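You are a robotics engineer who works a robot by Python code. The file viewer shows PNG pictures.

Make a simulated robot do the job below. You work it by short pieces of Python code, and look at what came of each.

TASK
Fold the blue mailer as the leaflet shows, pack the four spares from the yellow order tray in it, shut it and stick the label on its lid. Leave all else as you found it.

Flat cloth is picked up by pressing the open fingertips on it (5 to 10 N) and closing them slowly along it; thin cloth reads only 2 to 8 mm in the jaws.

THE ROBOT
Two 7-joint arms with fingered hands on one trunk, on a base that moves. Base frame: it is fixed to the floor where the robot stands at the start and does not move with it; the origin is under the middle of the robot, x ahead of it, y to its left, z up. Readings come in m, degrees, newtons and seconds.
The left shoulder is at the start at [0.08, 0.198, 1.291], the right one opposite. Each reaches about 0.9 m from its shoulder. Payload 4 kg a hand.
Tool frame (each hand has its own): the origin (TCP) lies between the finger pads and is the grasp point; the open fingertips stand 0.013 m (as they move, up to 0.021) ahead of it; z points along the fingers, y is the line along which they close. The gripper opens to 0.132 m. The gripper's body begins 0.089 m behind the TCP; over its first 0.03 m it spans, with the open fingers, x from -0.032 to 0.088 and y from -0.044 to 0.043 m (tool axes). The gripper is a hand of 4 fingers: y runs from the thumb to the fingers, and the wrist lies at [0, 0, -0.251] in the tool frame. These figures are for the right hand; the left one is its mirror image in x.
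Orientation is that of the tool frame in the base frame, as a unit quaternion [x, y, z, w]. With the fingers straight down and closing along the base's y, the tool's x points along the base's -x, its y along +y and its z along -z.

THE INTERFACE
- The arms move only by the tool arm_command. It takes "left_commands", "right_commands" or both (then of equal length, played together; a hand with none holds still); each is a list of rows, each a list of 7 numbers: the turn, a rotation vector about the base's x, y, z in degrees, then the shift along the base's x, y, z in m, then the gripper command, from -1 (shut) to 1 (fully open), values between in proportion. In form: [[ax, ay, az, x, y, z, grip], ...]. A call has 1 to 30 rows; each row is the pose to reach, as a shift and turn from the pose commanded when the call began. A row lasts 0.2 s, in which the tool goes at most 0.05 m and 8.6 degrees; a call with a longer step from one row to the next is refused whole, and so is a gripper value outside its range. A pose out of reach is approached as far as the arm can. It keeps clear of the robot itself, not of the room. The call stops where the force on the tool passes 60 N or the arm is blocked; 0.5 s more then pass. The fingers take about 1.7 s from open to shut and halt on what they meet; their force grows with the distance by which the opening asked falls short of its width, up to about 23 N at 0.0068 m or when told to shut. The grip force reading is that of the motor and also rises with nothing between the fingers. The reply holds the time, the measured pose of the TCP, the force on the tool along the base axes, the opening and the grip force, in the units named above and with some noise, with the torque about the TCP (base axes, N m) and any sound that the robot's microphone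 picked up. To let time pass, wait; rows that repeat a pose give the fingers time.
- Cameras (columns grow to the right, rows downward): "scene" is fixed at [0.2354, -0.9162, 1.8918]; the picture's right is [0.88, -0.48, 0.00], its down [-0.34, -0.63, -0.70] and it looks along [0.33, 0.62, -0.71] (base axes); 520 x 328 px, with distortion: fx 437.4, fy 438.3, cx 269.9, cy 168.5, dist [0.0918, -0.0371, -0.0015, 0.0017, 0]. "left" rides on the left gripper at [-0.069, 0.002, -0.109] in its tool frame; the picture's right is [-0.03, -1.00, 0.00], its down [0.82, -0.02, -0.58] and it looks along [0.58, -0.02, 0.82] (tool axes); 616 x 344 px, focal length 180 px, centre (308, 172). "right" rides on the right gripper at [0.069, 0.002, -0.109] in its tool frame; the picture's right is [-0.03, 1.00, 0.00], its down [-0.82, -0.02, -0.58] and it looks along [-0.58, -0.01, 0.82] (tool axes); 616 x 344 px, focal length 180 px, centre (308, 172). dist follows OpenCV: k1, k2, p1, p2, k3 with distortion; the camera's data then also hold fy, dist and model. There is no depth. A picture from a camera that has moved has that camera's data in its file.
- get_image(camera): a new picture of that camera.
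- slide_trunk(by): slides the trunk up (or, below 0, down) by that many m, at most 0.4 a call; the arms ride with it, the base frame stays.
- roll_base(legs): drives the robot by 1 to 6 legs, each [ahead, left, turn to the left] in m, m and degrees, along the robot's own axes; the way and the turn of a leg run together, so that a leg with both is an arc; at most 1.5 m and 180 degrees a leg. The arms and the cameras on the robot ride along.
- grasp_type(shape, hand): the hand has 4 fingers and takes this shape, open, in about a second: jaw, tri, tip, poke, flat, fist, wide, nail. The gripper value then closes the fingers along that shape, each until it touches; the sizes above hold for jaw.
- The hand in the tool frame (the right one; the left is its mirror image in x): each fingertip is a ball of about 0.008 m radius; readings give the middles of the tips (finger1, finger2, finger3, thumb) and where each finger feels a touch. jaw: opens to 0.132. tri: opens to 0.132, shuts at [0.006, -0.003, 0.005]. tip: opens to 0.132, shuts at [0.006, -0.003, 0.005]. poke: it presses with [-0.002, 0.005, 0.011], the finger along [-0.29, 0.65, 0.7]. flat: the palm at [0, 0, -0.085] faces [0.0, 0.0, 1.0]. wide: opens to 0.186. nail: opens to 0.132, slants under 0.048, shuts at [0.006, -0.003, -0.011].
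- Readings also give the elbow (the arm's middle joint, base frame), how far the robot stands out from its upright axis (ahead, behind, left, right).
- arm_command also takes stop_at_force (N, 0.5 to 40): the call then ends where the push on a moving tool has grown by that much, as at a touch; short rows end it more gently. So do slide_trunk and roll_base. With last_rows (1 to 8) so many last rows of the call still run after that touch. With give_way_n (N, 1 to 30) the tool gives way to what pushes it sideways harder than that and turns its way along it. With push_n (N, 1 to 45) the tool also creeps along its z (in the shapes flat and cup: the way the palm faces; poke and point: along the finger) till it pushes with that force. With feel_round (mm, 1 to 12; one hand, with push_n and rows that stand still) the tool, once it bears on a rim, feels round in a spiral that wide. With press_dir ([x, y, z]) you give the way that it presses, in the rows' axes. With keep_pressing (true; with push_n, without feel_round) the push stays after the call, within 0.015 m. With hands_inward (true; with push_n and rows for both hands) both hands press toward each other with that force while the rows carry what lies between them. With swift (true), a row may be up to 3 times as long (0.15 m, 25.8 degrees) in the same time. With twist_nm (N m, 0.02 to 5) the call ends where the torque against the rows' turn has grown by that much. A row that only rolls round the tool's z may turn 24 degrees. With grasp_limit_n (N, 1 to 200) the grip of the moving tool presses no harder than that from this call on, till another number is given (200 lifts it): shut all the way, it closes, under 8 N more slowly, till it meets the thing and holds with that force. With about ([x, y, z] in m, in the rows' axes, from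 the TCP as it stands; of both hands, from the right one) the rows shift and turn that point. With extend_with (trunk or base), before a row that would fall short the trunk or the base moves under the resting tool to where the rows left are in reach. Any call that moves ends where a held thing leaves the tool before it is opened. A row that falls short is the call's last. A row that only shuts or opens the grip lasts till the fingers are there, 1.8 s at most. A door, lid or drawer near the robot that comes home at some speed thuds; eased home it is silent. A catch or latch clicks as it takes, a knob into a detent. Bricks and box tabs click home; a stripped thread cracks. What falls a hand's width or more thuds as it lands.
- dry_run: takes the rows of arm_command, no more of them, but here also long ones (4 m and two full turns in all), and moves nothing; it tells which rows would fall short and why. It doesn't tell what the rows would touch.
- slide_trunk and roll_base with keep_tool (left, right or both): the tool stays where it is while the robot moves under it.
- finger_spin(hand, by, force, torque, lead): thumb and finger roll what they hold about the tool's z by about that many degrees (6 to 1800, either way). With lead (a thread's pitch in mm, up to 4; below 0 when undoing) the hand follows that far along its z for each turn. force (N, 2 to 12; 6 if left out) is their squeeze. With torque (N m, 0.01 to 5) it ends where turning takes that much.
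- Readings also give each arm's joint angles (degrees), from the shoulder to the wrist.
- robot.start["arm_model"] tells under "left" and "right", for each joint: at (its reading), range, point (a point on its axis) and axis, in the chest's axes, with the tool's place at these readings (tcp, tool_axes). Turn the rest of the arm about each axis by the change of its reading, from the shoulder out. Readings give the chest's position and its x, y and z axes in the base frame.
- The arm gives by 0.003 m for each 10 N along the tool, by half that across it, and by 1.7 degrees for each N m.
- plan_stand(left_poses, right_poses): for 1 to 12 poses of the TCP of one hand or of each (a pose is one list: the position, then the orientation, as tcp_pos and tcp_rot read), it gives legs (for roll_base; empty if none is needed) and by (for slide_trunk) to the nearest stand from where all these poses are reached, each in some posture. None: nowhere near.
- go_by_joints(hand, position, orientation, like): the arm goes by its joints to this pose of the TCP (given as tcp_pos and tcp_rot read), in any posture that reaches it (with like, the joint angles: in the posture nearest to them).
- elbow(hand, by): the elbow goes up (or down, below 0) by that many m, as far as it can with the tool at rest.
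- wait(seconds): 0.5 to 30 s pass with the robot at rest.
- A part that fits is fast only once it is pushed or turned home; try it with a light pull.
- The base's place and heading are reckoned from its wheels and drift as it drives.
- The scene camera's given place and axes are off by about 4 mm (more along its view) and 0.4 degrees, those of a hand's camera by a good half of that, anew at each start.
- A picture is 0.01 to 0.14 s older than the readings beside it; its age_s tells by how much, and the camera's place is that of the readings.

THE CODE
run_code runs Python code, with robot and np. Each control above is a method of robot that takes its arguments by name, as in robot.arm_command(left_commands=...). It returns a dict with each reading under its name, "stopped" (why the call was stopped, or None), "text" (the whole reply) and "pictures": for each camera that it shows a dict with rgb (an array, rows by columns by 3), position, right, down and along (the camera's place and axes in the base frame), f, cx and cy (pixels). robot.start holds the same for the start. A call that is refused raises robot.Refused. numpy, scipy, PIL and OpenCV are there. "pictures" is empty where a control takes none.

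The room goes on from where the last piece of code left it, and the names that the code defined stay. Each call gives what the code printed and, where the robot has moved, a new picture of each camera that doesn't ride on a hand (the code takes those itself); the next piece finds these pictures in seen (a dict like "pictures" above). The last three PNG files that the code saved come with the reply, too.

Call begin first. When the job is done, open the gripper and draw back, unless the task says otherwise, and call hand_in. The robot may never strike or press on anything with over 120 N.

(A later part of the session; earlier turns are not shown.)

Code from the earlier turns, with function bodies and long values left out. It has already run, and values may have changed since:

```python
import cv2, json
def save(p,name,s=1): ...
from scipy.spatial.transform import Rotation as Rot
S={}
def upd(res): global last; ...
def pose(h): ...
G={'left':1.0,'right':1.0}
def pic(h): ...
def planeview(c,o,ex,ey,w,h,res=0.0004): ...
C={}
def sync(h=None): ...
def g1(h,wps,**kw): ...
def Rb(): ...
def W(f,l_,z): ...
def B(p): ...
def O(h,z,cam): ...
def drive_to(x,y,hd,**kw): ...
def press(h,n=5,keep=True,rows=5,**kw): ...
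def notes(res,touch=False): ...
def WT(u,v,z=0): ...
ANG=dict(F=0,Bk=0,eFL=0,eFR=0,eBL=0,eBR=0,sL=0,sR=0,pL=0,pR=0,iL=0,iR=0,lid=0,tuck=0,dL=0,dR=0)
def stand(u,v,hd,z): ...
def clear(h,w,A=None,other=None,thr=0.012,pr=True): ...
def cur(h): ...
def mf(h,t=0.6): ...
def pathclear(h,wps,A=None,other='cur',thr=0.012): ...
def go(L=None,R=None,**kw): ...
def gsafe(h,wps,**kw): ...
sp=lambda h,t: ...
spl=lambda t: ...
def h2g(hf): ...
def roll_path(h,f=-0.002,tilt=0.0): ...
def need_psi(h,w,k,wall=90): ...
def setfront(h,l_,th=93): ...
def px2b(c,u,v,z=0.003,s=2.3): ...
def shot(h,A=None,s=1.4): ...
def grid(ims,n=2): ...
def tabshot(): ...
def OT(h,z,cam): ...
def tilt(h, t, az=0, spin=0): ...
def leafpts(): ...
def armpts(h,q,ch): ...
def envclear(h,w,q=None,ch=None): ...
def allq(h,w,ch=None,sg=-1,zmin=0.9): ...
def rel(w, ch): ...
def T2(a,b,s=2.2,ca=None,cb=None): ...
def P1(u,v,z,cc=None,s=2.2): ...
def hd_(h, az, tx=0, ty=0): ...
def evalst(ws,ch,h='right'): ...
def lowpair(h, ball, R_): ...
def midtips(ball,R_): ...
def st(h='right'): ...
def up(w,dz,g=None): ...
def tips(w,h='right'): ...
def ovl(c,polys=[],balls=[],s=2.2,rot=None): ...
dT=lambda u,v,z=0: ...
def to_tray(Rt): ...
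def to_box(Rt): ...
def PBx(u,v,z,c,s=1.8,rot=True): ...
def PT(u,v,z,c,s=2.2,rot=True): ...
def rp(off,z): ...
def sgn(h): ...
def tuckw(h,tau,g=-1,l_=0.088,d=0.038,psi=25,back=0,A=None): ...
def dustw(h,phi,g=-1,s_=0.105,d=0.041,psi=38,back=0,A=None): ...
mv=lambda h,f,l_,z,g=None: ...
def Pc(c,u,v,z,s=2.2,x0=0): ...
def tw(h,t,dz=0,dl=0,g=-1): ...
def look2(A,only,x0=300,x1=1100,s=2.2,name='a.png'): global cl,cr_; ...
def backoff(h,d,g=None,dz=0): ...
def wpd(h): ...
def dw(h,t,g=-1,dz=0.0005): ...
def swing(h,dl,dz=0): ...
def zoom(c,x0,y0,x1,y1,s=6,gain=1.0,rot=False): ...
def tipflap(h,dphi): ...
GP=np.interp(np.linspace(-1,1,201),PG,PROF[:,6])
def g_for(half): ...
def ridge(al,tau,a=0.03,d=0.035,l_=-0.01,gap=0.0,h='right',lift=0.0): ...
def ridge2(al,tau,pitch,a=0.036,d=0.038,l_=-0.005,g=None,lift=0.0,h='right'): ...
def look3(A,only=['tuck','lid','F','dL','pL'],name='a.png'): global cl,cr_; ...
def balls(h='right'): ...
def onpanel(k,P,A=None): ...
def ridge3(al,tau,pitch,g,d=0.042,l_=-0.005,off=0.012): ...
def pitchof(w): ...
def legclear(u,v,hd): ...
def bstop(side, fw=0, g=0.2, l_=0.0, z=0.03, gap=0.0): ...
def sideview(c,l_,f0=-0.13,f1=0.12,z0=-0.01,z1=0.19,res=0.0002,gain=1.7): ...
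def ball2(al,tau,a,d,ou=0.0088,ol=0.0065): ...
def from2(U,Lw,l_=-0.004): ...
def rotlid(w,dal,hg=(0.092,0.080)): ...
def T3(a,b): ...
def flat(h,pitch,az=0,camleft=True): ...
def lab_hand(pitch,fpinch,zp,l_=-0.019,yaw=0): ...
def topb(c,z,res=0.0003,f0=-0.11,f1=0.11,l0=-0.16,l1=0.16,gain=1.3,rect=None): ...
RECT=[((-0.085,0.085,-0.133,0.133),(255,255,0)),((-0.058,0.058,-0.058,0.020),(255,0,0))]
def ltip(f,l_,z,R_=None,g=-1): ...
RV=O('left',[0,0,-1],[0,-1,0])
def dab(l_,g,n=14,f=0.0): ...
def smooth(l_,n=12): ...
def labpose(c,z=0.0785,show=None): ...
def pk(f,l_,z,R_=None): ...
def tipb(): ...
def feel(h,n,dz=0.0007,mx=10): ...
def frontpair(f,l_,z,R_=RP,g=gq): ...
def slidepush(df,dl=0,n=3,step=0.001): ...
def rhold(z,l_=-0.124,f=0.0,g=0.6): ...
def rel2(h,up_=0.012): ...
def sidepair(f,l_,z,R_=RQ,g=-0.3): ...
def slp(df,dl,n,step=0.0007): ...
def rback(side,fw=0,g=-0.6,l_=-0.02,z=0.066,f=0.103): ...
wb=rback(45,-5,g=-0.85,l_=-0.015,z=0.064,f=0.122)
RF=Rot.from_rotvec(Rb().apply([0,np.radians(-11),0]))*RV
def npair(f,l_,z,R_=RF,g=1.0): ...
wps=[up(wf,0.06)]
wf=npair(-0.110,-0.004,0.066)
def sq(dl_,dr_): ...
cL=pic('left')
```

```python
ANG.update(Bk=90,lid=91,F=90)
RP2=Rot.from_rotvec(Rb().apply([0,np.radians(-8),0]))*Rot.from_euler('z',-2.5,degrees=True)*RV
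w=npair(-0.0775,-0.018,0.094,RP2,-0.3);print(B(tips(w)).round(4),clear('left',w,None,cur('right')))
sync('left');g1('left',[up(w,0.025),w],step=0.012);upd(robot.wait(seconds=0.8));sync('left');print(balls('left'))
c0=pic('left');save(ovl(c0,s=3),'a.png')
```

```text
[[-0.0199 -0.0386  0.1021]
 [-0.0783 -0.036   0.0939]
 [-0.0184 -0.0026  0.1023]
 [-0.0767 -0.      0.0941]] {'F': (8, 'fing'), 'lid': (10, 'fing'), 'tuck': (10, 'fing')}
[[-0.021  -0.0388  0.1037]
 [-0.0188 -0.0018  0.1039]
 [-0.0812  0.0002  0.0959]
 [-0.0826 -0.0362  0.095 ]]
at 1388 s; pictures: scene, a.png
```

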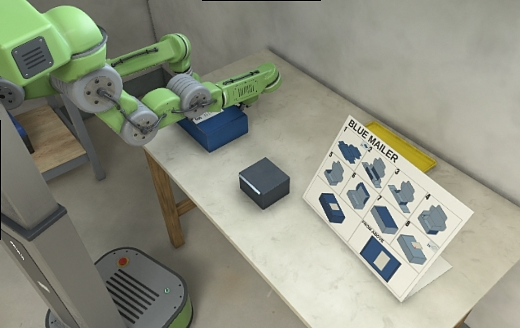

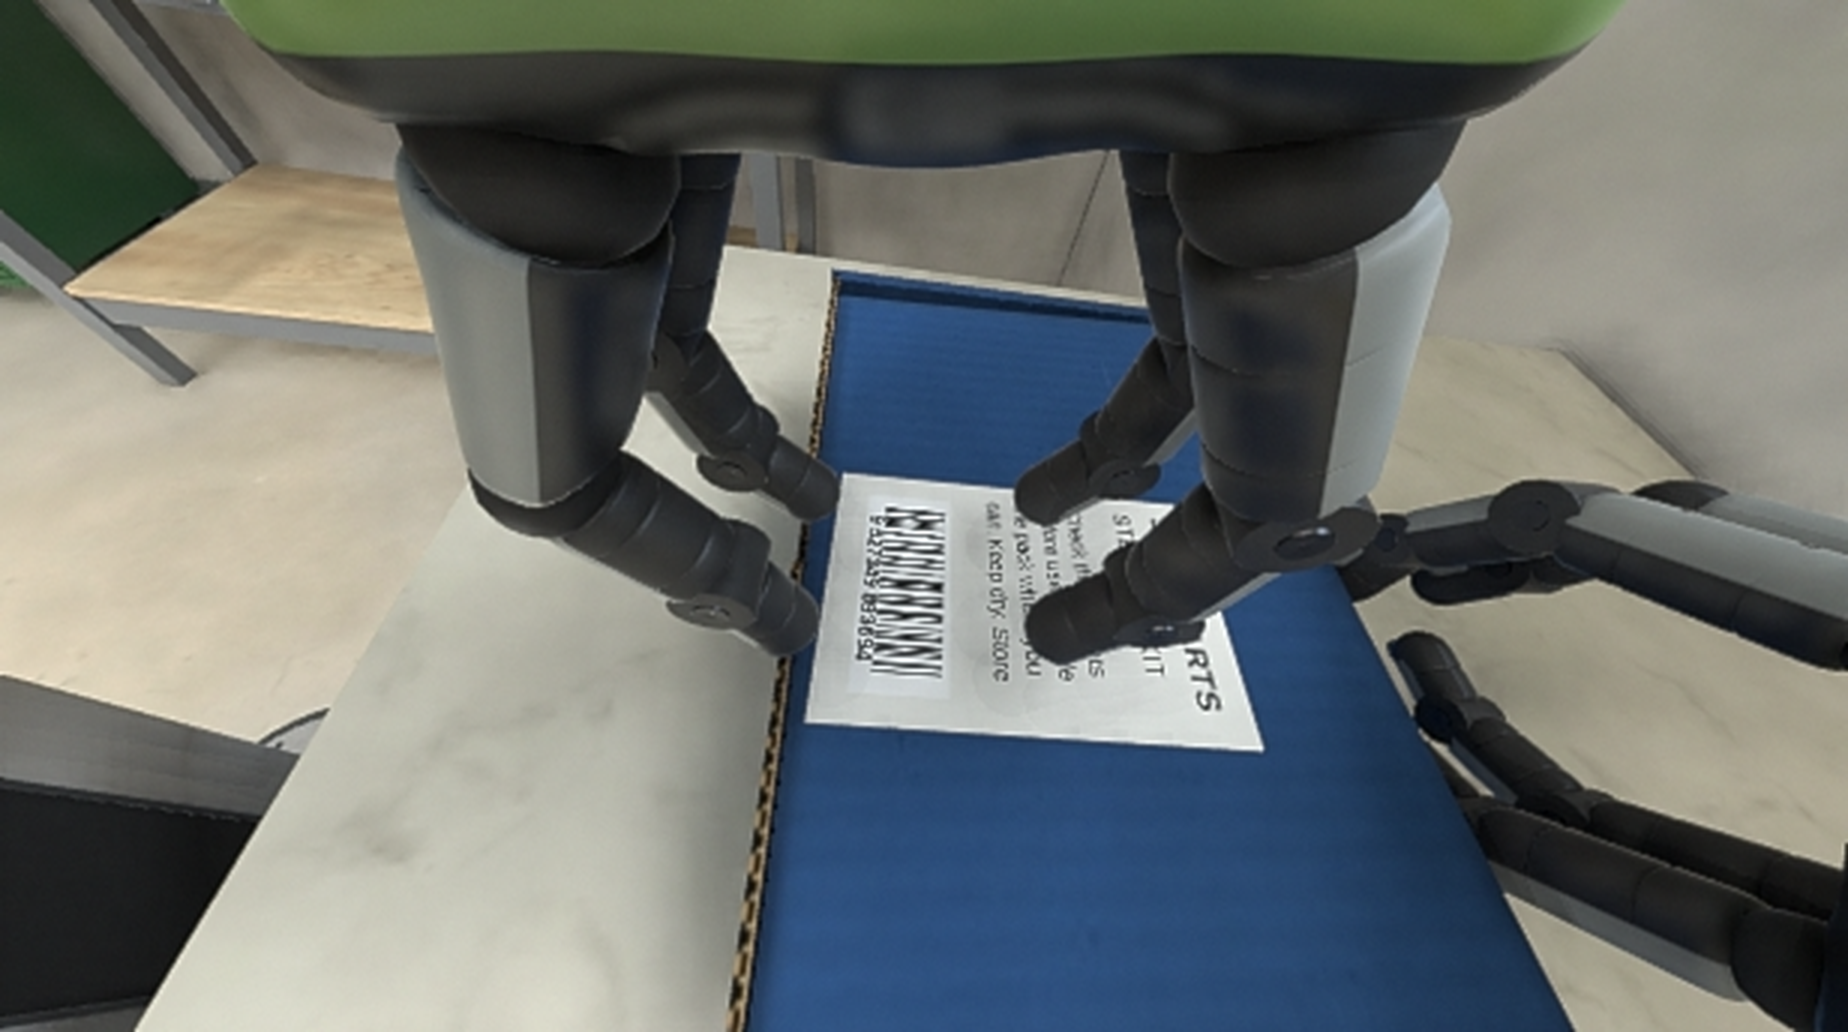

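```python
g1('left',[mv('left',0.0035,0,-0.004)],step=0.002);print(balls('left')[2:])
gsafe('left',[mv('left',0,0,-0.010)],step=0.001,stop_at_force=2.5);print(balls('left')[2:],last.get('left_touch'))
press('left',10,keep=False,rows=6,press_dir=[0,0,-1]);print(balls('left')[2:],last.get('left_touch'),mf('left'),mf('right'))
c0=pic('left');save(ovl(c0,s=4)[500:1100,800:1800],'a.png');print(labpose(c0))
```

```text
[[-0.0773  0.0001  0.0917]
 [-0.0786 -0.0363  0.0908]]
  >> stopped in row 8 (left hand): the force on the tool changed by as much as was asked; the commanded pose now lies on the row's line, as far along as the tool got
[[-0.0779 -0.0006  0.0861]
 [-0.0792 -0.037   0.0852]] [None, None, None, [-0.0206, -0.0358, 0.0109]]
[[-0.0776  0.0003  0.085 ]
 [-0.0773 -0.0359  0.0839]] [None, None, [0.0175, -0.0304, 0.0137], [-0.019, -0.034, 0.0138]] [0.2 1.4 9.6] [-0.1  0.3 -0. ]
{'f': -0.0148, 'l': -0.0184, 'w': 0.0777, 'h': 0.1163, 'a': -2.5}
at 1393 s; pictures: scene, a.png
```

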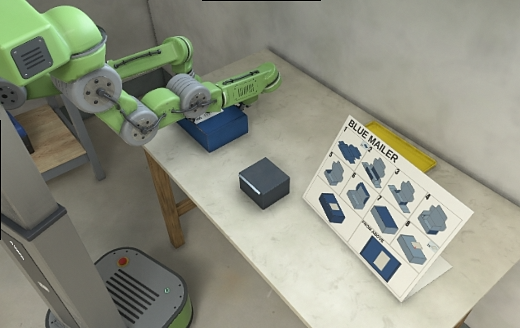

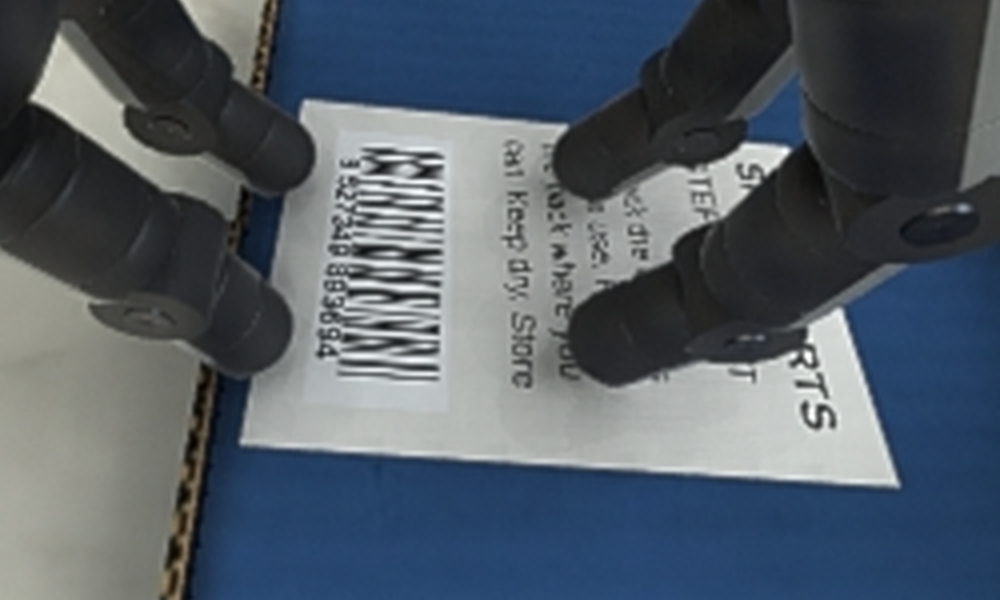

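```python
def slq(df,n,step=0.0005,dl=0):
    N=max(1,int(abs(df)/step+0.5));d=Rb().apply([df,dl,0])
    rows=[[0,0,0]+[float(x) for x in d*(i+1)/N]+[float(G['left'])] for i in range(N)]
    res=upd(robot.arm_command(left_commands=rows,push_n=n,press_dir=[0,0,-1]));notes(res)
    b=balls('left');t=last.get('left_touch');FL=Rb().inv().apply(S['left_force']).round(1);FR=Rb().inv().apply(S['right_force']).round(1)
    p,R_=pose('left');ang=[]
    for k in (2,3):
        if t and t[k] is not None:
            d=B(p+R_.apply(np.array(t[k])))-b[k];ang.append(round(float(np.degrees(np.arctan2(d[0],-d[2])))))
        else: ang.append(None)
    c=pic('left');lp=labpose(c)
    print('FL',FL,'FR',FR,'f',b[2:,0].round(4),'z',b[2:,2].round(4),'ang',ang,'w',S['left_grip_width'],lp['f'],lp['a'],lp['h'])
    return c,FL
for i in range(8):
    c,FL=slq(0.0015,10)
    if FL[0]<-11: break
save(ovl(c,s=4)[500:1100,800:1800],'a.png');save(topb(c,0.0785,rect=RECT),'b.png')
```

```text
FL [-1.8  1.   9.2] FR [-0.5  0.6 -0.5] f [-0.0761 -0.0773] z [0.0849 0.0849] ang [9, -22] w 0.0468 -0.0158 -2.6 0.1153
FL [-2.6  1.1 11.5] FR [-0.2  0.4  0.1] f [-0.0754 -0.0765] z [0.0858 0.0858] ang [8, -19] w 0.0475 -0.0145 -2.6 0.1162
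FL [-5.1 -0.3 11.8] FR [ 0.5 -0.5 -0.2] f [-0.0749 -0.076 ] z [0.084 0.084] ang [11, -18] w 0.0464 -0.0148 -2.5 0.1162
FL [-5.9  0.1  8.2] FR [ 3.3  0.3 -1. ] f [-0.073  -0.0726] z [0.0834 0.0829] ang [10, -14] w 0.0457 -0.0142 -2.6 0.1161
FL [-8.1  0.8 10.1] FR [ 4.4  0.6 -0.5] f [-0.074  -0.0744] z [0.0837 0.084 ] ang [12, -11] w 0.0455 -0.0139 -2.5 0.1157
FL [-8.7 -0.3 10.3] FR [ 5.5 -0.5 -1.8] f [-0.0722 -0.0719] z [0.0855 0.085 ] ang [5, -9] w 0.0467 -0.012 -2.6 0.1153
FL [-10.9  -0.2   9.1] FR [ 6.7  0.2 -1.6] f [-0.0717 -0.0708] z [0.0835 0.0846] ang [3, None] w 0.0462 -0.0113 -2.5 0.1154
FL [-2.7  0.5  9.4] FR [ 3.7 -0.4  0. ] f [-0.0508 -0.0693] z [0.0885 0.0843] ang [None, -12] w 0.0457 0.0171 -8.6 0.1167
at 1402 s; pictures: scene, a.png, b.png
```

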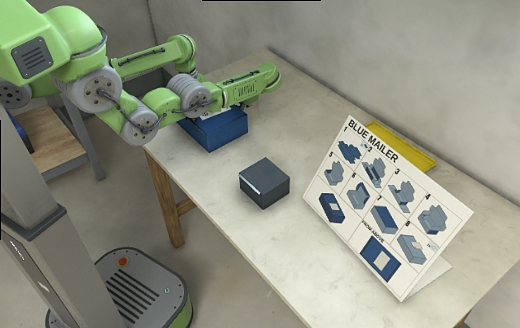

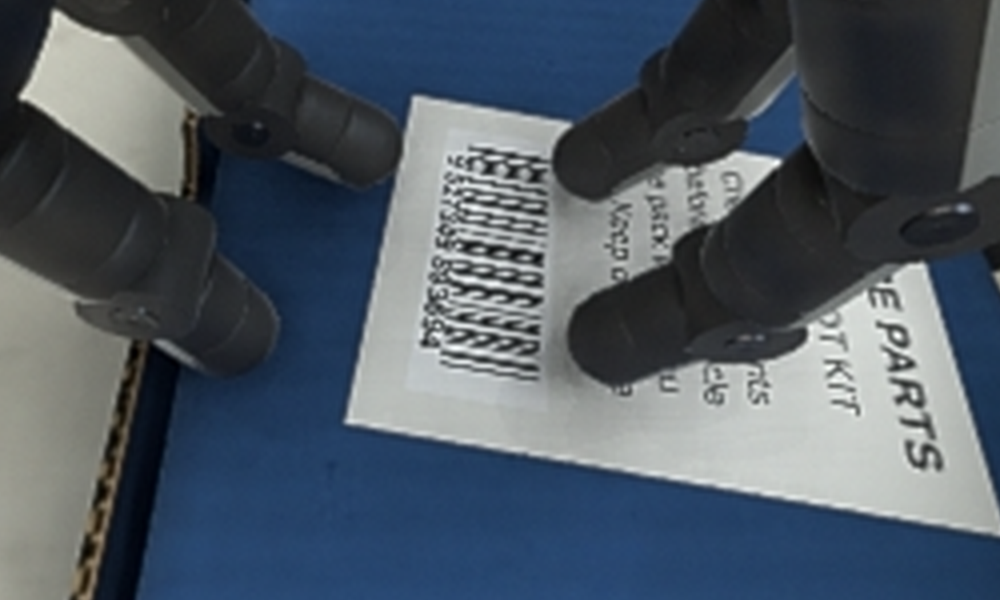

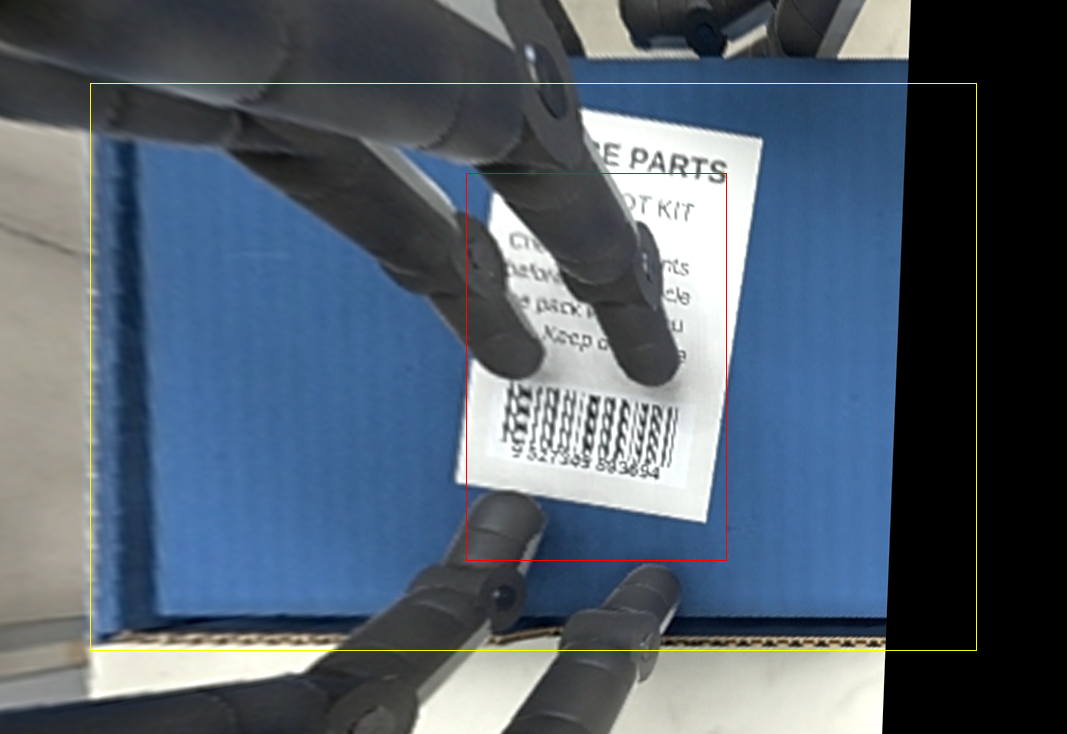

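```python
rel2('left',0.02);upd(robot.wait(seconds=1));print(balls('left'),S['left_grip_width'],last.get('heard'))
sync('left');g1('left',[(W(0.005,-0.035,0.16),RV,1.0)],step=0.015,astep=4);upd(robot.wait(seconds=1))
cL=pic('left');save(ovl(cL,s=2),'a.png');save(topb(cL,0.0785,rect=RECT),'b.png');print(labpose(cL),mf('right'),balls('right'))
```

```text
[[-0.0063 -0.0395  0.1124]
 [-0.004  -0.0025  0.1126]
 [-0.0654  0.      0.1041]
 [-0.0675 -0.0367  0.1044]] 0.046 None
{'f': 0.0145, 'l': -0.0207, 'w': 0.0769, 'h': 0.1144, 'a': -8.4} [ 0.4 -0.1  0.4] [[ 0.131  -0.0212  0.0534]
 [ 0.0957 -0.0225  0.0554]
 [ 0.0959 -0.0042  0.0728]
 [ 0.1318 -0.0028  0.0714]]
at 1407 s; pictures: scene, a.png, b.png
```

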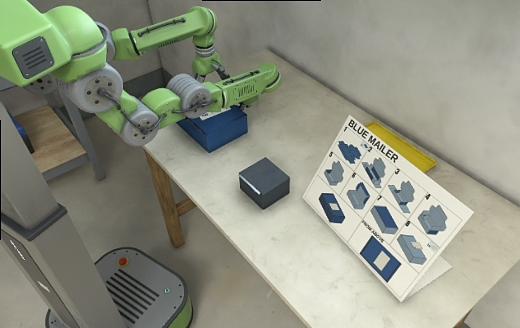

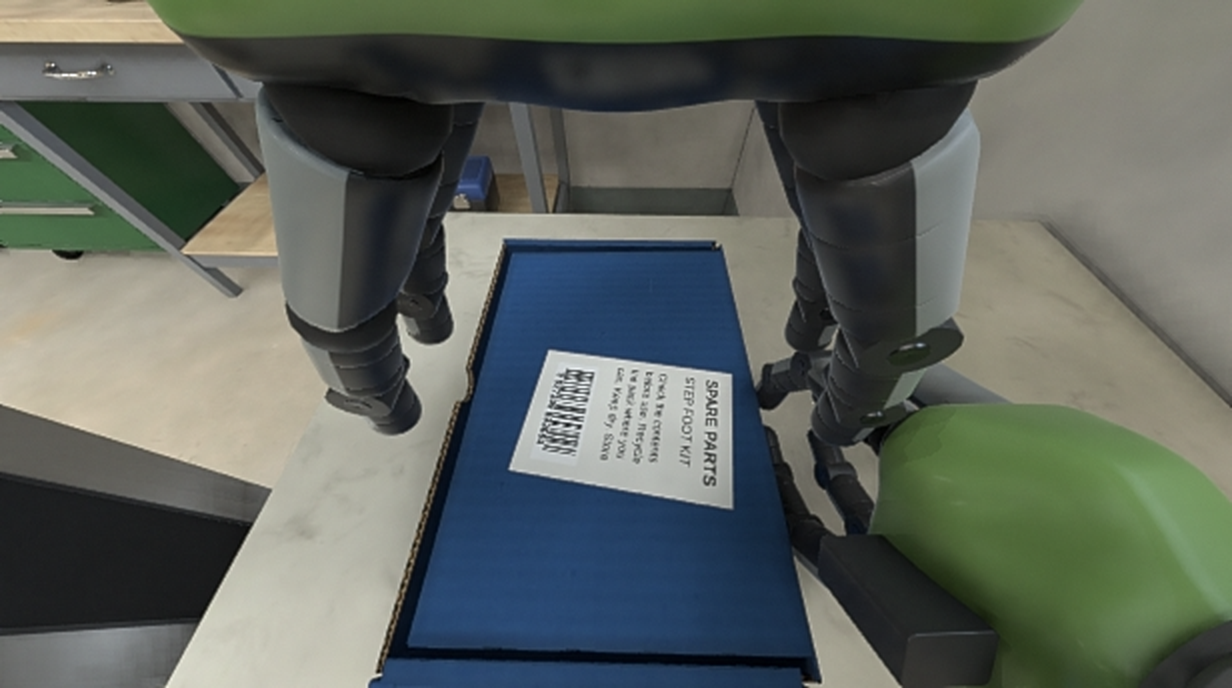

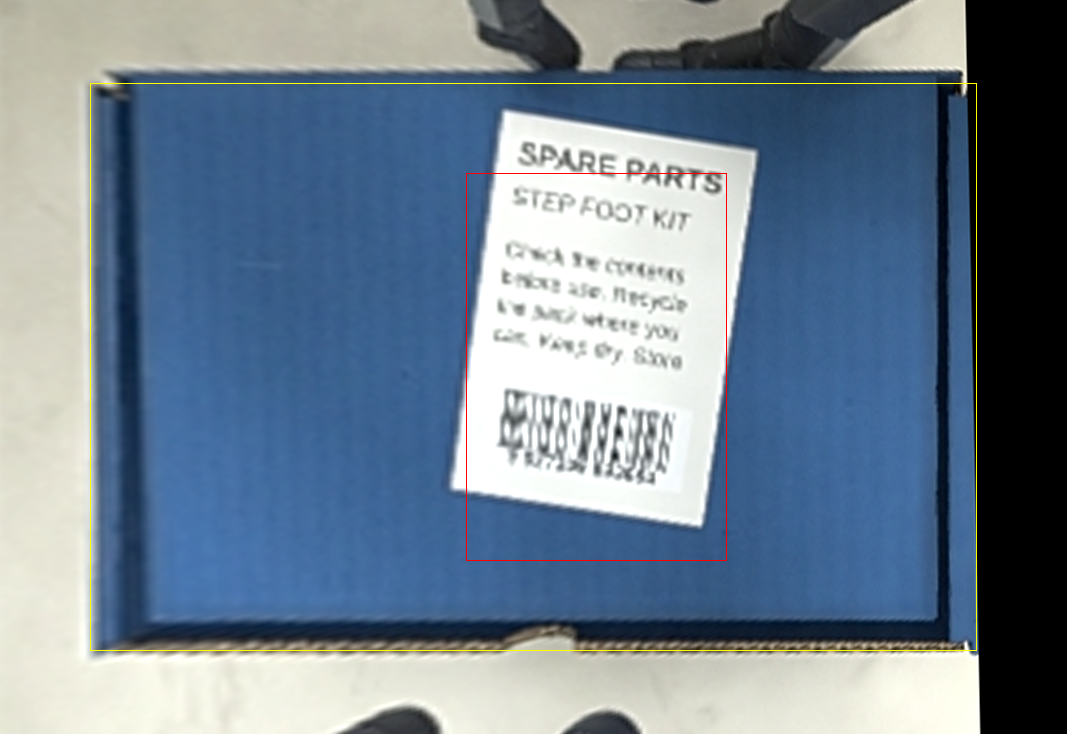

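```python
sync();g1('left',[mv('left',-0.03,0.09,0.03)],step=0.02)
g1('right',[mv('right',0.012,0,0.0),mv('right',0.02,-0.01,0.07)],step=0.015)
sync();wps=[(W(0.10,-0.10,0.19),C['right'][1],-0.85),rhold(0.17,-0.15)]
print(pathclear('right',wps,thr=0.03))
g1('right',wps,step=0.025,astep=6)
RX=Rot.from_rotvec(Rb().apply([0,np.radians(4.5),0]))*O('left',[0,0,-1],[-1,0,0])
def farx(f,l_,z,half=0.025,R_=RX):
    c=[R_.apply([s*0.018,0,0.005]) for s in (1,-1)];c=max(c,key=lambda x:Rb().inv().apply(x)[0])
    return (W(f,l_,z)-c,R_,g_for(half))
wx=farx(0.083,-0.022,0.088);print(B(tips(wx)).round(3),clear('left',wx,None,rhold(0.086)))
for u,hd in ((-0.30,11),(-0.30,5),(-0.28,11),(-0.32,5)):
    ch=stand(u,-0.33,hd,1.34);print(u,hd,allq('left',wx,ch)[:2],allq('right',rhold(0.086),ch,-1,0.9)[:2],legclear(u,-0.33,hd))
```

```text
{}
[[ 0.047 -0.047  0.091]
 [ 0.047  0.003  0.091]
 [ 0.083 -0.047  0.088]
 [ 0.083  0.003  0.088]] {'Bk': (1, 'fing'), 'lid': (1, 'fing'), 'other': (22, 'fing', 'fing')}
-0.3 11 (array([ -16.1209,   36.2132,   28.906 ,   36.8807,   51.7378, -135.1641,  -23.1781]), np.float64(28.83589279528934)) (array([   9.6271,    4.0017,   46.8541,   43.1442,  104.0621, -124.9598,   42.5095]), np.float64(39.04015214520611)) 0.0687945539088435
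-0.3 5 (array([  -9.7724,   26.3735,   43.8235,   31.8029,   51.7193, -135.1774,  -23.5241]), np.float64(28.822595040434805)) (array([   2.3939,   11.3328,   38.4435,   44.2236,  103.0608, -123.2662,   42.1091]), np.float64(40.73380433122338)) 0.059846813466401624
-0.28 11 (array([ -16.6992,   27.5004,   42.1924,   32.3073,   51.7678, -135.1414,  -22.6045]), np.float64(28.85860865213465)) (array([  10.0555,   -2.7586,   53.6949,   43.0637,  104.4166, -125.5551,   42.6575]), np.float64(38.44493441501423)) 0.05006590576584387
-0.32 5 (array([  -9.2226,   34.8959,   30.9908,   36.1133,   51.6898, -135.1978,  -24.0703]), np.float64(28.802222914235728)) (array([   2.0628,   19.6389,   27.6487,   46.7124,  102.7965, -122.8161,   42.0078]), np.float64(41.18391164167741)) 0.07767856650142292
at 1415 s; pictures: scene
```

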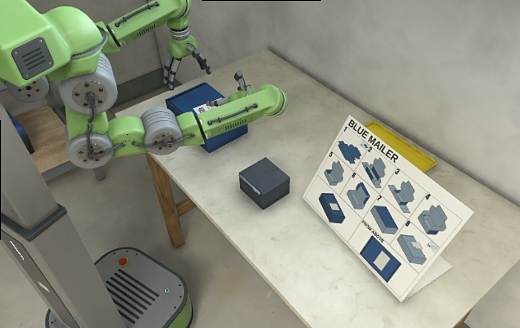

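```python
p=WT(-0.30,-0.33);drive_to(p[0],p[1],8,keep_tool='both')
sync();w=rhold(0.11,-0.127,-0.02,0.2);g1('right',[w],step=0.02);upd(robot.wait(seconds=0.6))
cr_=pic('right');save(topb(cr_,0.0785,rect=RECT),'a.png');print(balls('right'))
wps=[up(wx,0.05)];print(pathclear('left',wps));g1('left',wps,step=0.025,astep=6);upd(robot.wait(seconds=0.6))
cL=pic('left');save(topb(cL,0.0785,rect=RECT),'b.png');print(labpose(cL),labpose(cr_),balls('left'))
```

```text
base [0.1046, 0.1272, 8.8]
[[ 0.0271 -0.1118  0.1405]
 [ 0.0264 -0.129   0.1087]
 [-0.0668 -0.1297  0.1101]
 [-0.0672 -0.1103  0.1408]]
{'other': ((38, 'fing', 'fing'), 1.0)}
{'f': 0.014, 'l': -0.021, 'w': 0.0773, 'h': 0.1126, 'a': -8.5} {'f': 0.0141, 'l': -0.0202, 'w': 0.0776, 'h': 0.1156, 'a': -7.0} [[ 0.0477 -0.0479  0.1432]
 [ 0.0844 -0.0488  0.1405]
 [ 0.0833  0.006   0.1403]
 [ 0.0471  0.0054  0.1435]]
at 1426 s; pictures: scene, a.png, b.png
```

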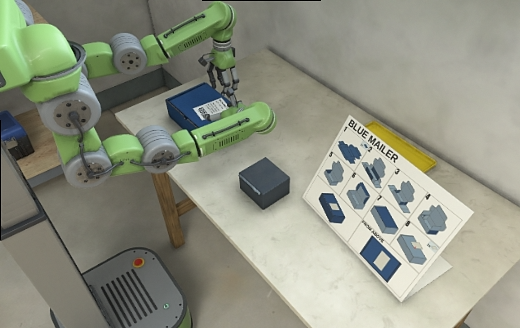

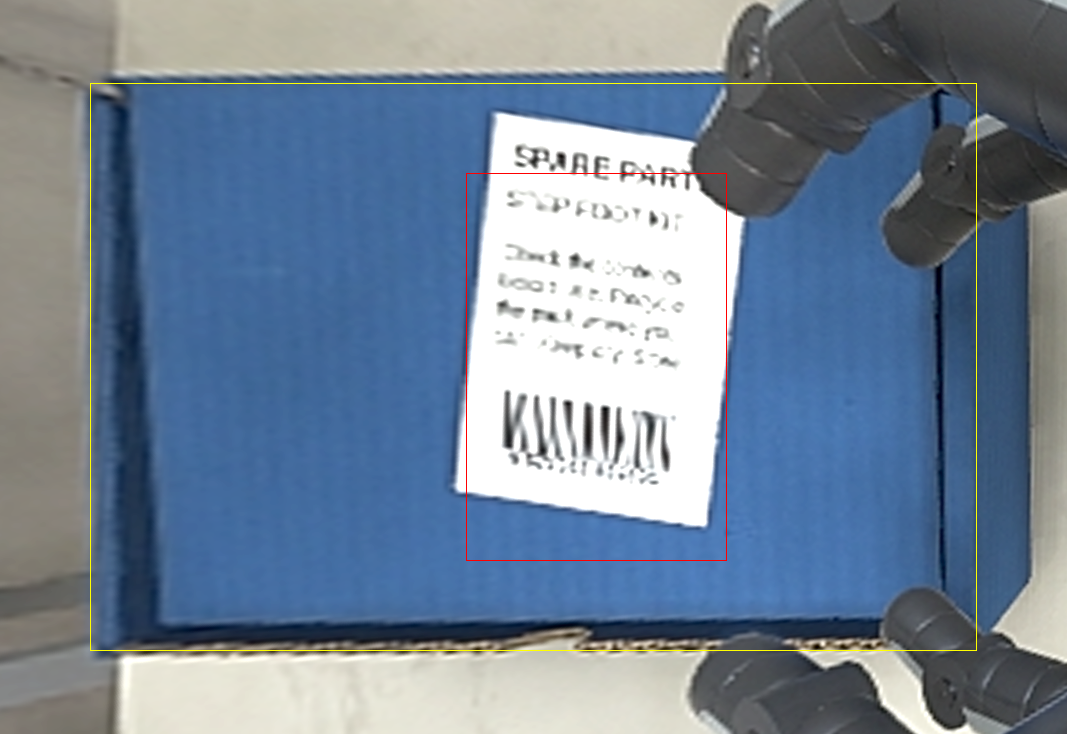

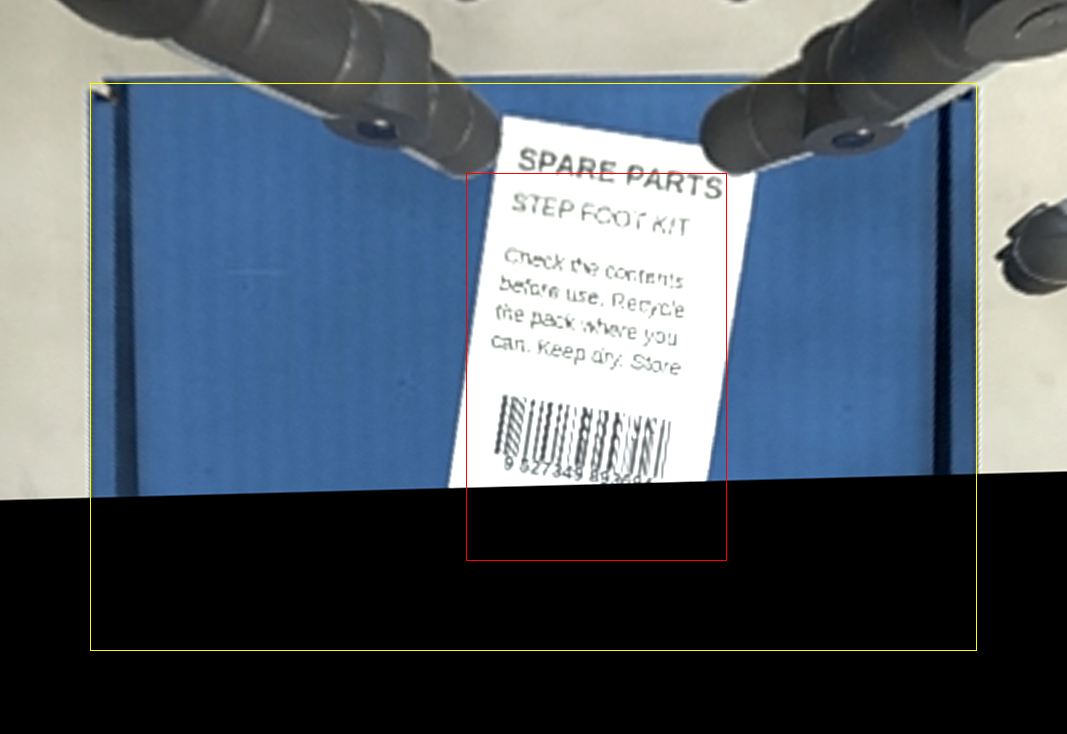

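```python
gsafe('right',[rhold(0.083,-0.1275,-0.02,0.2)],step=0.002,stop_at_force=3)
press('right',14,keep=True,rows=6,press_dir=[0,0,-1]);print(balls('right')[1:3],last.get('right_touch'))
sync('left');w=farx(0.0815,-0.025,0.094,0.024);g1('left',[w],step=0.012);upd(robot.wait(seconds=0.8));sync('left');print(balls('left'))
F0=mf('left',1.0);print(F0)
for i in range(14):
    gsafe('left',[mv('left',0,0,-0.0006)],step=0.001,check=False);F=mf('left',0.7);t=last.get('left_touch')
    print(F,balls('left')[1:3,2].round(4),t and [x is not None for x in t])
    if F[2]>1.0: break
c0=pic('left');save(topb(c0,0.0785,rect=RECT),'b.png');print(balls('left'))
```

```text
>> stopped in row 13 (right hand): the force on the tool changed by as much as was asked; the commanded pose now lies on the row's line, as far along as the tool got
[[ 0.0271 -0.1279  0.0868]
 [-0.0674 -0.1285  0.0872]] [None, [-0.0232, 0.0517, 0.0122], [-0.0229, -0.0503, 0.0112], None]
[[ 0.047  -0.0497  0.0991]
 [ 0.0837 -0.0496  0.0964]
 [ 0.0838  0.0027  0.0963]
 [ 0.0466  0.0029  0.1001]]
[-0. -0. -0.]
[-0.1 -0.   0.2] [0.093  0.0931] None
[ 0.1 -0.1  0.2] [0.0936 0.0937] None
[ 0.2 -0.1 -0.3] [0.0925 0.0926] None
[-0.3  0.1 -0. ] [0.091  0.0911] None
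[ 0.3  0.  -0.2] [0.0903 0.0903] None
[ 0.1 -0.1 -0.3] [0.0903 0.0903] None
[-0.4 -0.   0.2] [0.0903 0.0903] None
[0.5 0.3 0.9] [0.0895 0.0895] [False, True, True, False]
[-0.8  0.4  2.6] [0.0895 0.0886] [False, False, True, False]
[[ 0.0464 -0.0511  0.0921]
 [ 0.0831 -0.051   0.0895]
 [ 0.0825  0.0018  0.0886]
 [ 0.046   0.0015  0.0932]]
at 1445 s; pictures: scene, b.png
```

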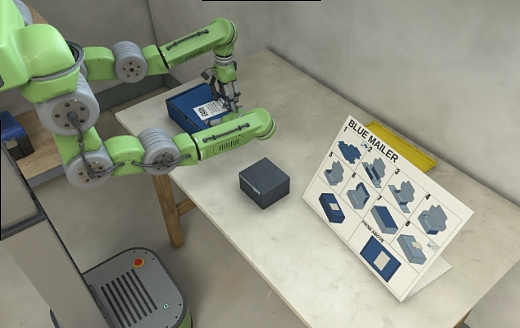

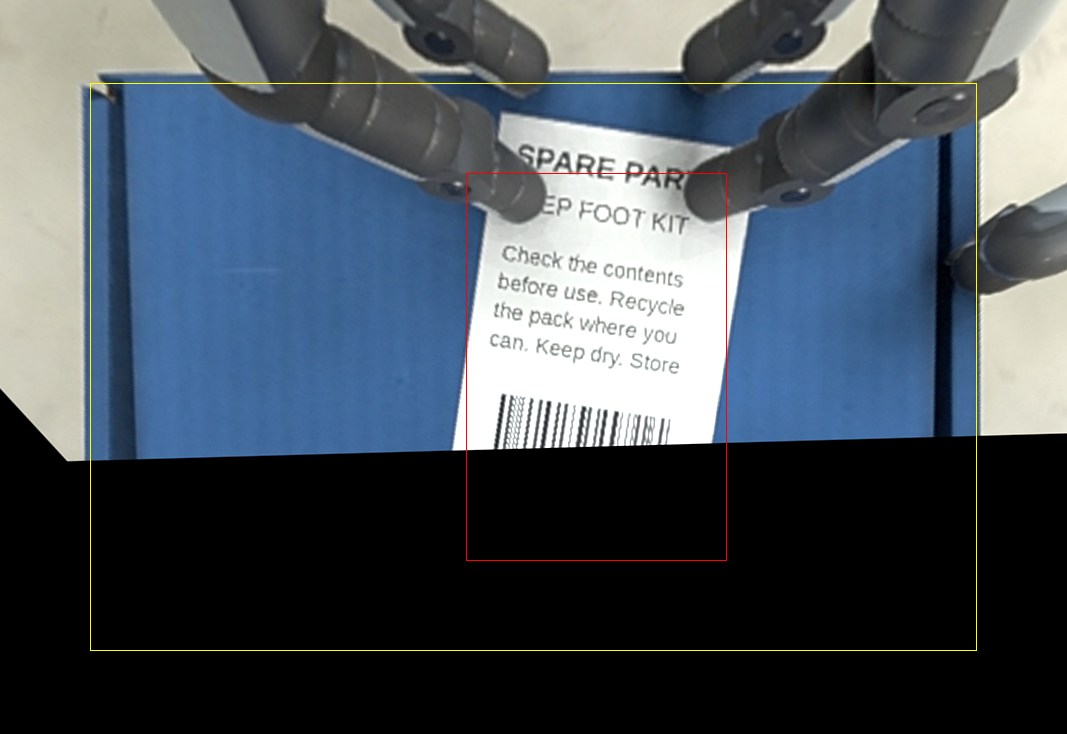

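```python
def rect_(c,z=0.0785): return cv2.cvtColor(planeview(c,W(0.11,0.16,z),Rb().apply([0,-1,0]),Rb().apply([-1,0,0]),0.32,0.22,0.0003),cv2.COLOR_RGB2GRAY).astype(np.float32)
REF=cv2.GaussianBlur(rect_(c0),(0,0),2.0)[240:400,480:710]
def track(c):
    im=cv2.GaussianBlur(rect_(c),(0,0),2.0);best_=None
    for a in np.arange(-14,14.1,0.5):
        M=cv2.getRotationMatrix2D((595,320),-a,1);r=cv2.warpAffine(im,M,(im.shape[1],im.shape[0]))[120:560,380:810]
        s=cv2.matchTemplate(r,REF,cv2.TM_CCOEFF_NORMED);_,m,_,loc=cv2.minMaxLoc(s)
        if best_ is None or m>best_[0]:
            q=cv2.invertAffineTransform(M)@np.array([380+loc[0]+115,120+loc[1]+80,1]);best_=(m,a,q)
    m,a,q=best_;return dict(df=round(-(q[1]-320)*0.3,1),dl=round(-(q[0]-595)*0.3,1),da=float(a),m=round(m,2))
def slx(df,n,step=0.0005,dl=0):
    N=max(1,int(max(abs(df),abs(dl))/step+0.5));d=Rb().apply([df,dl,df*0.02])
    rows=[[0,0,0]+[float(x) for x in d*(i+1)/N]+[float(G['left'])] for i in range(N)]
    res=upd(robot.arm_command(left_commands=rows,push_n=n,press_dir=[0,0,-1]));notes(res)
    b=balls('left');t=last.get('left_touch');FL=Rb().inv().apply(S['left_force']).round(1)
    c=pic('left');print('FL',FL,'f',b[1:3,0].round(4),'z',b[1:3,2].round(4),t and [int(x is not None) for x in t],track(c))
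    return c,FL
print(track(c0))
for i in range(6):
    c,FL=slx(-0.0015,2)
    if FL[0]>4: break
save(topb(c,0.0785,rect=RECT),'b.png')
```

```text
{'df': np.float64(-0.0), 'dl': np.float64(-0.0), 'da': 0.0, 'm': 1.0}
FL [-0.2 -1.   0.6] f [0.0824 0.0818] z [0.0895 0.0886] [0, 0, 1, 0] {'df': np.float64(-0.0), 'dl': np.float64(-0.0), 'da': 0.0, 'm': 0.99}
FL [1.5 0.3 1.6] f [0.0804 0.0799] z [0.0894 0.0886] [0, 0, 1, 0] {'df': np.float64(-0.3), 'dl': np.float64(0.3), 'da': 0.0, 'm': 0.99}
FL [1.  0.9 1. ] f [0.0798 0.0793] z [0.0906 0.0898] [0, 0, 1, 0] {'df': np.float64(-0.9), 'dl': np.float64(-0.3), 'da': 0.0, 'm': 0.98}
FL [ 0.7 -0.1  2.8] f [0.078  0.0775] z [0.0888 0.088 ] [0, 1, 1, 0] {'df': np.float64(0.3), 'dl': np.float64(-0.3), 'da': 0.0, 'm': 0.97}
FL [1.6 0.5 3.2] f [0.0766 0.076 ] z [0.0899 0.0893] [0, 0, 1, 0] {'df': np.float64(-1.8), 'dl': np.float64(-1.2), 'da': 0.0, 'm': 0.97}
FL [-0.9 -0.6  0.9] f [0.0728 0.0722] z [0.0887 0.0894] [0, 0, 1, 0] {'df': np.float64(-1.2), 'dl': np.float64(0.3), 'da': 0.0, 'm': 0.86}
at 1451 s; pictures: scene, b.png
```

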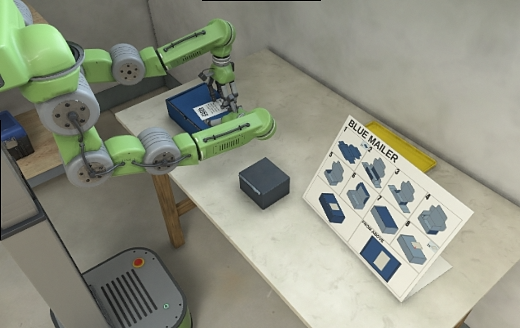

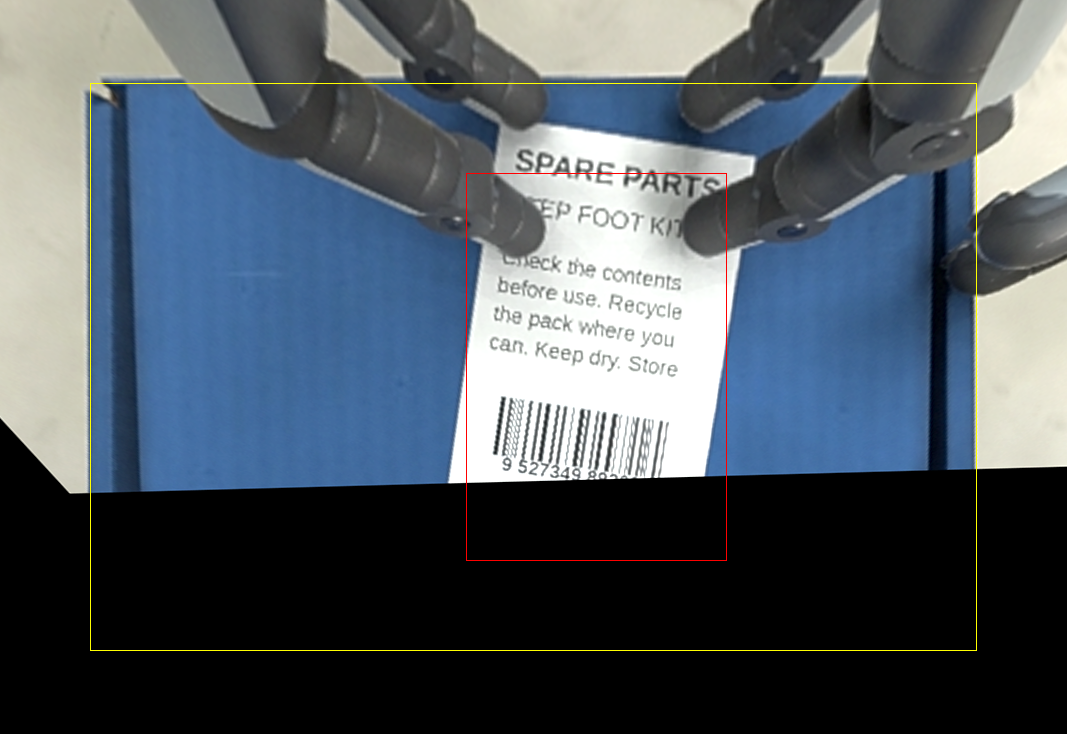

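```python
rel2('left',0.005)
press('right',20,keep=True,rows=5,press_dir=[0,0,-1])
sync('left');g1('left',[farx(0.0815,-0.0255,0.094,0.024)],step=0.005);upd(robot.wait(seconds=0.6));sync('left')
gsafe('left',[mv('left',0,0,-0.010)],step=0.001,stop_at_force=2.5)
press('left',11,keep=False,rows=6,press_dir=[0,0,-1]);print(balls('left'),last.get('left_touch'))
c0=pic('left');REF=cv2.GaussianBlur(rect_(c0),(0,0),2.0)[280:440,480:710]
def track(c):
    im=cv2.GaussianBlur(rect_(c),(0,0),2.0);best_=None
    for a in np.arange(-14,14.1,0.5):
        M=cv2.getRotationMatrix2D((595,360),a,1);r=cv2.warpAffine(im,M,(im.shape[1],im.shape[0]))[160:600,380:810]
        s=cv2.matchTemplate(r,REF,cv2.TM_CCOEFF_NORMED);_,m,_,loc=cv2.minMaxLoc(s)
        if best_ is None or m>best_[0]:
            q=cv2.invertAffineTransform(M)@np.array([380+loc[0]+115,160+loc[1]+80,1]);best_=(m,-a,q)
    m,a,q=best_;return dict(df=round(float(-(q[1]-360)*0.3),1),dl=round(float(-(q[0]-595)*0.3),1),da=float(a),m=round(m,2))
for i in range(12):
    c,FL=slx(-0.0012,11);tr=track(c)
    if FL[0]>15 or abs(tr['da'])>=1.5 or tr['df']<-5: break
save(topb(c,0.0785,rect=RECT),'b.png')
```

```text
>> stopped in row 8 (left hand): the force on the tool changed by as much as was asked; the commanded pose now lies on the row's line, as far along as the tool got
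[[ 0.0454 -0.0521  0.0904]
 [ 0.0828 -0.0523  0.0881]
 [ 0.082   0.0002  0.0893]
 [ 0.0454  0.0005  0.092 ]] [None, [0.0214, 0.025, 0.0139], [0.0217, -0.025, 0.014], None]
FL [ 0.1  1.1 11.2] f [0.0828 0.082 ] z [0.0886 0.0896] [0, 1, 1, 0] {'df': -1.8, 'dl': 0.6, 'da': -0.0, 'm': 0.99}
FL [3.3 0.9 9.2] f [0.0823 0.0814] z [0.0883 0.0893] [0, 1, 1, 0] {'df': -1.2, 'dl': -0.0, 'da': -0.0, 'm': 0.99}
FL [ 4.8  1.  11.1] f [0.0819 0.081 ] z [0.0885 0.0895] [0, 1, 1, 0] {'df': -2.1, 'dl': 0.6, 'da': -0.0, 'm': 0.99}
FL [ 2.1  1.  10.7] f [0.0807 0.0796] z [0.0886 0.0894] [0, 1, 1, 0] {'df': -2.1, 'dl': 0.9, 'da': -0.5, 'm': 0.99}
FL [ 4.6  0.7 11. ] f [0.0783 0.0773] z [0.0893 0.0901] [0, 1, 1, 0] {'df': -3.3, 'dl': -0.3, 'da': -0.0, 'm': 0.98}
FL [ 3.6  1.4 10. ] f [0.0777 0.0784] z [0.0916 0.091 ] [0, 1, 1, 0] {'df': -3.3, 'dl': -0.0, 'da': -0.0, 'm': 0.99}
FL [ 4.4 -0.1 10.9] f [0.0752 0.0752] z [0.0899 0.0901] [0, 1, 1, 0] {'df': -2.7, 'dl': 0.3, 'da': -0.0, 'm': 0.99}
FL [ 4.3 -0.2 10.6] f [0.0745 0.0749] z [0.0901 0.0903] [0, 1, 1, 0] {'df': -3.6, 'dl': 0.3, 'da': -0.0, 'm': 0.98}
FL [ 5.  -1.  12.1] f [0.0741 0.0745] z [0.0906 0.091 ] [0, 1, 1, 0] {'df': -5.4, 'dl': -0.9, 'da': -0.0, 'm': 0.98}
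at 1465 s; pictures: scene, b.png
```

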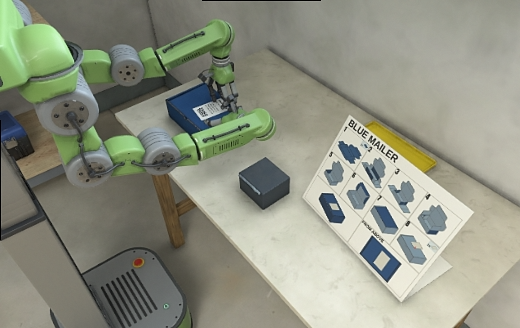

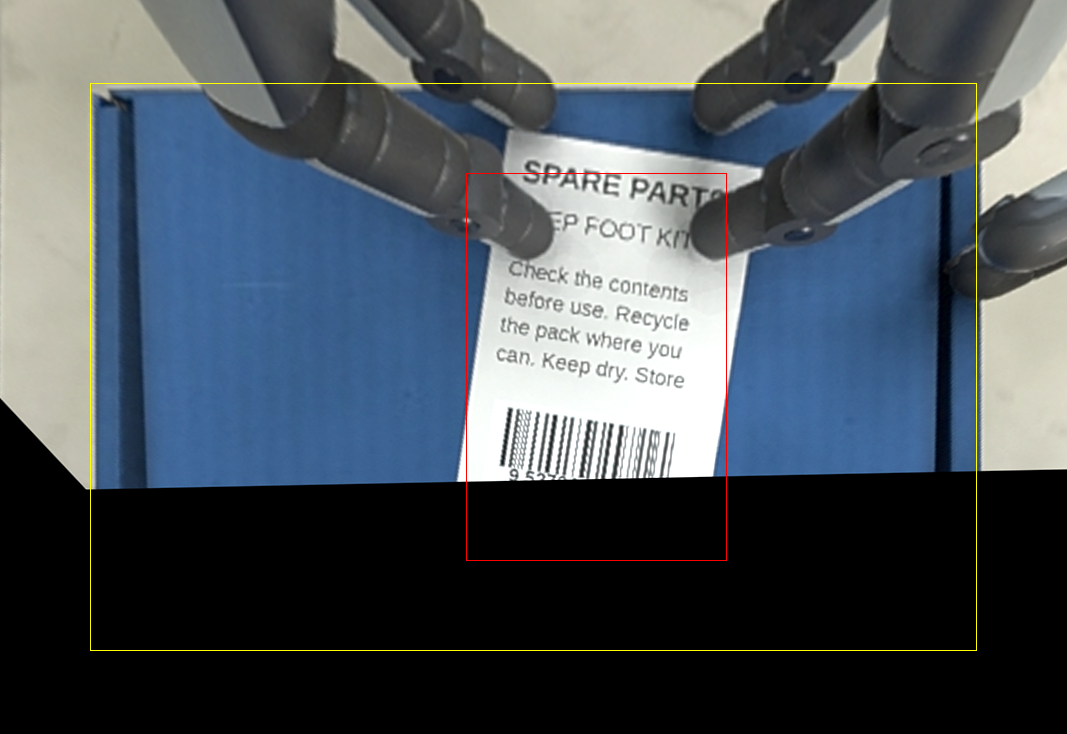

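```python
def backedge(c):
    im=planeview(c,W(0.11,0.16,0.0785),Rb().apply([0,-1,0]),Rb().apply([-1,0,0]),0.32,0.22,0.0003).astype(float)
    bl=(im[:,:,2]-im[:,:,0])[30:160,580:660].mean(1)
    i=np.argmax(bl>0.5*(bl[:10].mean()+np.median(bl[bl>15])))+30
    return 110-i*0.3
e0=backedge(c0);print(e0,backedge(c))
for i in range(10):
    c,FL=slx(-0.0012,11);tr=track(c);rel_=tr['df']-(backedge(c)-e0);print('   rel',round(rel_,1))
    if FL[0]>16 or abs(tr['da'])>=1.5 or rel_<-3: break
save(topb(c,0.0785,rect=RECT),'b.png')
```

```text
88.7 83.0
FL [ 3.6 -0.9 12.3] f [0.073  0.0729] z [0.0897 0.0904] [0, 1, 1, 0] {'df': -3.9, 'dl': 0.9, 'da': 0.5, 'm': 0.98}
   rel -0.6
FL [ 4.1  0.7 11. ] f [0.0725 0.0731] z [0.0884 0.0884] [0, 1, 1, 0] {'df': -3.9, 'dl': 1.5, 'da': -0.0, 'm': 0.99}
   rel -1.2
FL [ 4.  0. 11.] f [0.07   0.0715] z [0.0897 0.0895] [0, 1, 1, 0] {'df': -4.2, 'dl': 0.3, 'da': -0.5, 'm': 0.98}
   rel -0.6
FL [ 4.9  0.4 10.7] f [0.0703 0.0717] z [0.0892 0.0889] [0, 1, 1, 0] {'df': -4.5, 'dl': 0.6, 'da': -0.5, 'm': 0.98}
   rel -1.5
FL [ 4.2 -0.5  9.7] f [0.0663 0.0667] z [0.0891 0.0885] [0, 1, 1, 0] {'df': -4.8, 'dl': 0.3, 'da': -0.0, 'm': 0.97}
   rel -0.6
FL [4.  0.8 8.8] f [0.0662 0.0667] z [0.0894 0.0889] [0, 1, 1, 0] {'df': -4.2, 'dl': 1.2, 'da': -0.5, 'm': 0.97}
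   rel -0.9
FL [ 4.4 -0.5 11.4] f [0.0642 0.0647] z [0.0887 0.0882] [0, 1, 1, 0] {'df': -6.0, 'dl': -0.5, 'da': -0.5, 'm': 0.97}
   rel -0.6
FL [ 3.5 -0.3 11.4] f [0.0625 0.0633] z [0.0902 0.0897] [0, 1, 1, 0] {'df': -5.7, 'dl': -0.3, 'da': -0.0, 'm': 0.95}
   rel 0.0
FL [ 3.8  0.2 10.2] f [0.0614 0.0623] z [0.0889 0.089 ] [0, 1, 1, 0] {'df': -4.5, 'dl': 1.2, 'da': -0.5, 'm': 0.96}
   rel -1.2
FL [ 4.   0.1 10.7] f [0.0616 0.0619] z [0.0886 0.0883] [0, 1, 1, 0] {'df': -5.7, 'dl': 0.6, 'da': -0.0, 'm': 0.94}
   rel 0.0
at 1473 s; pictures: scene, b.png
```

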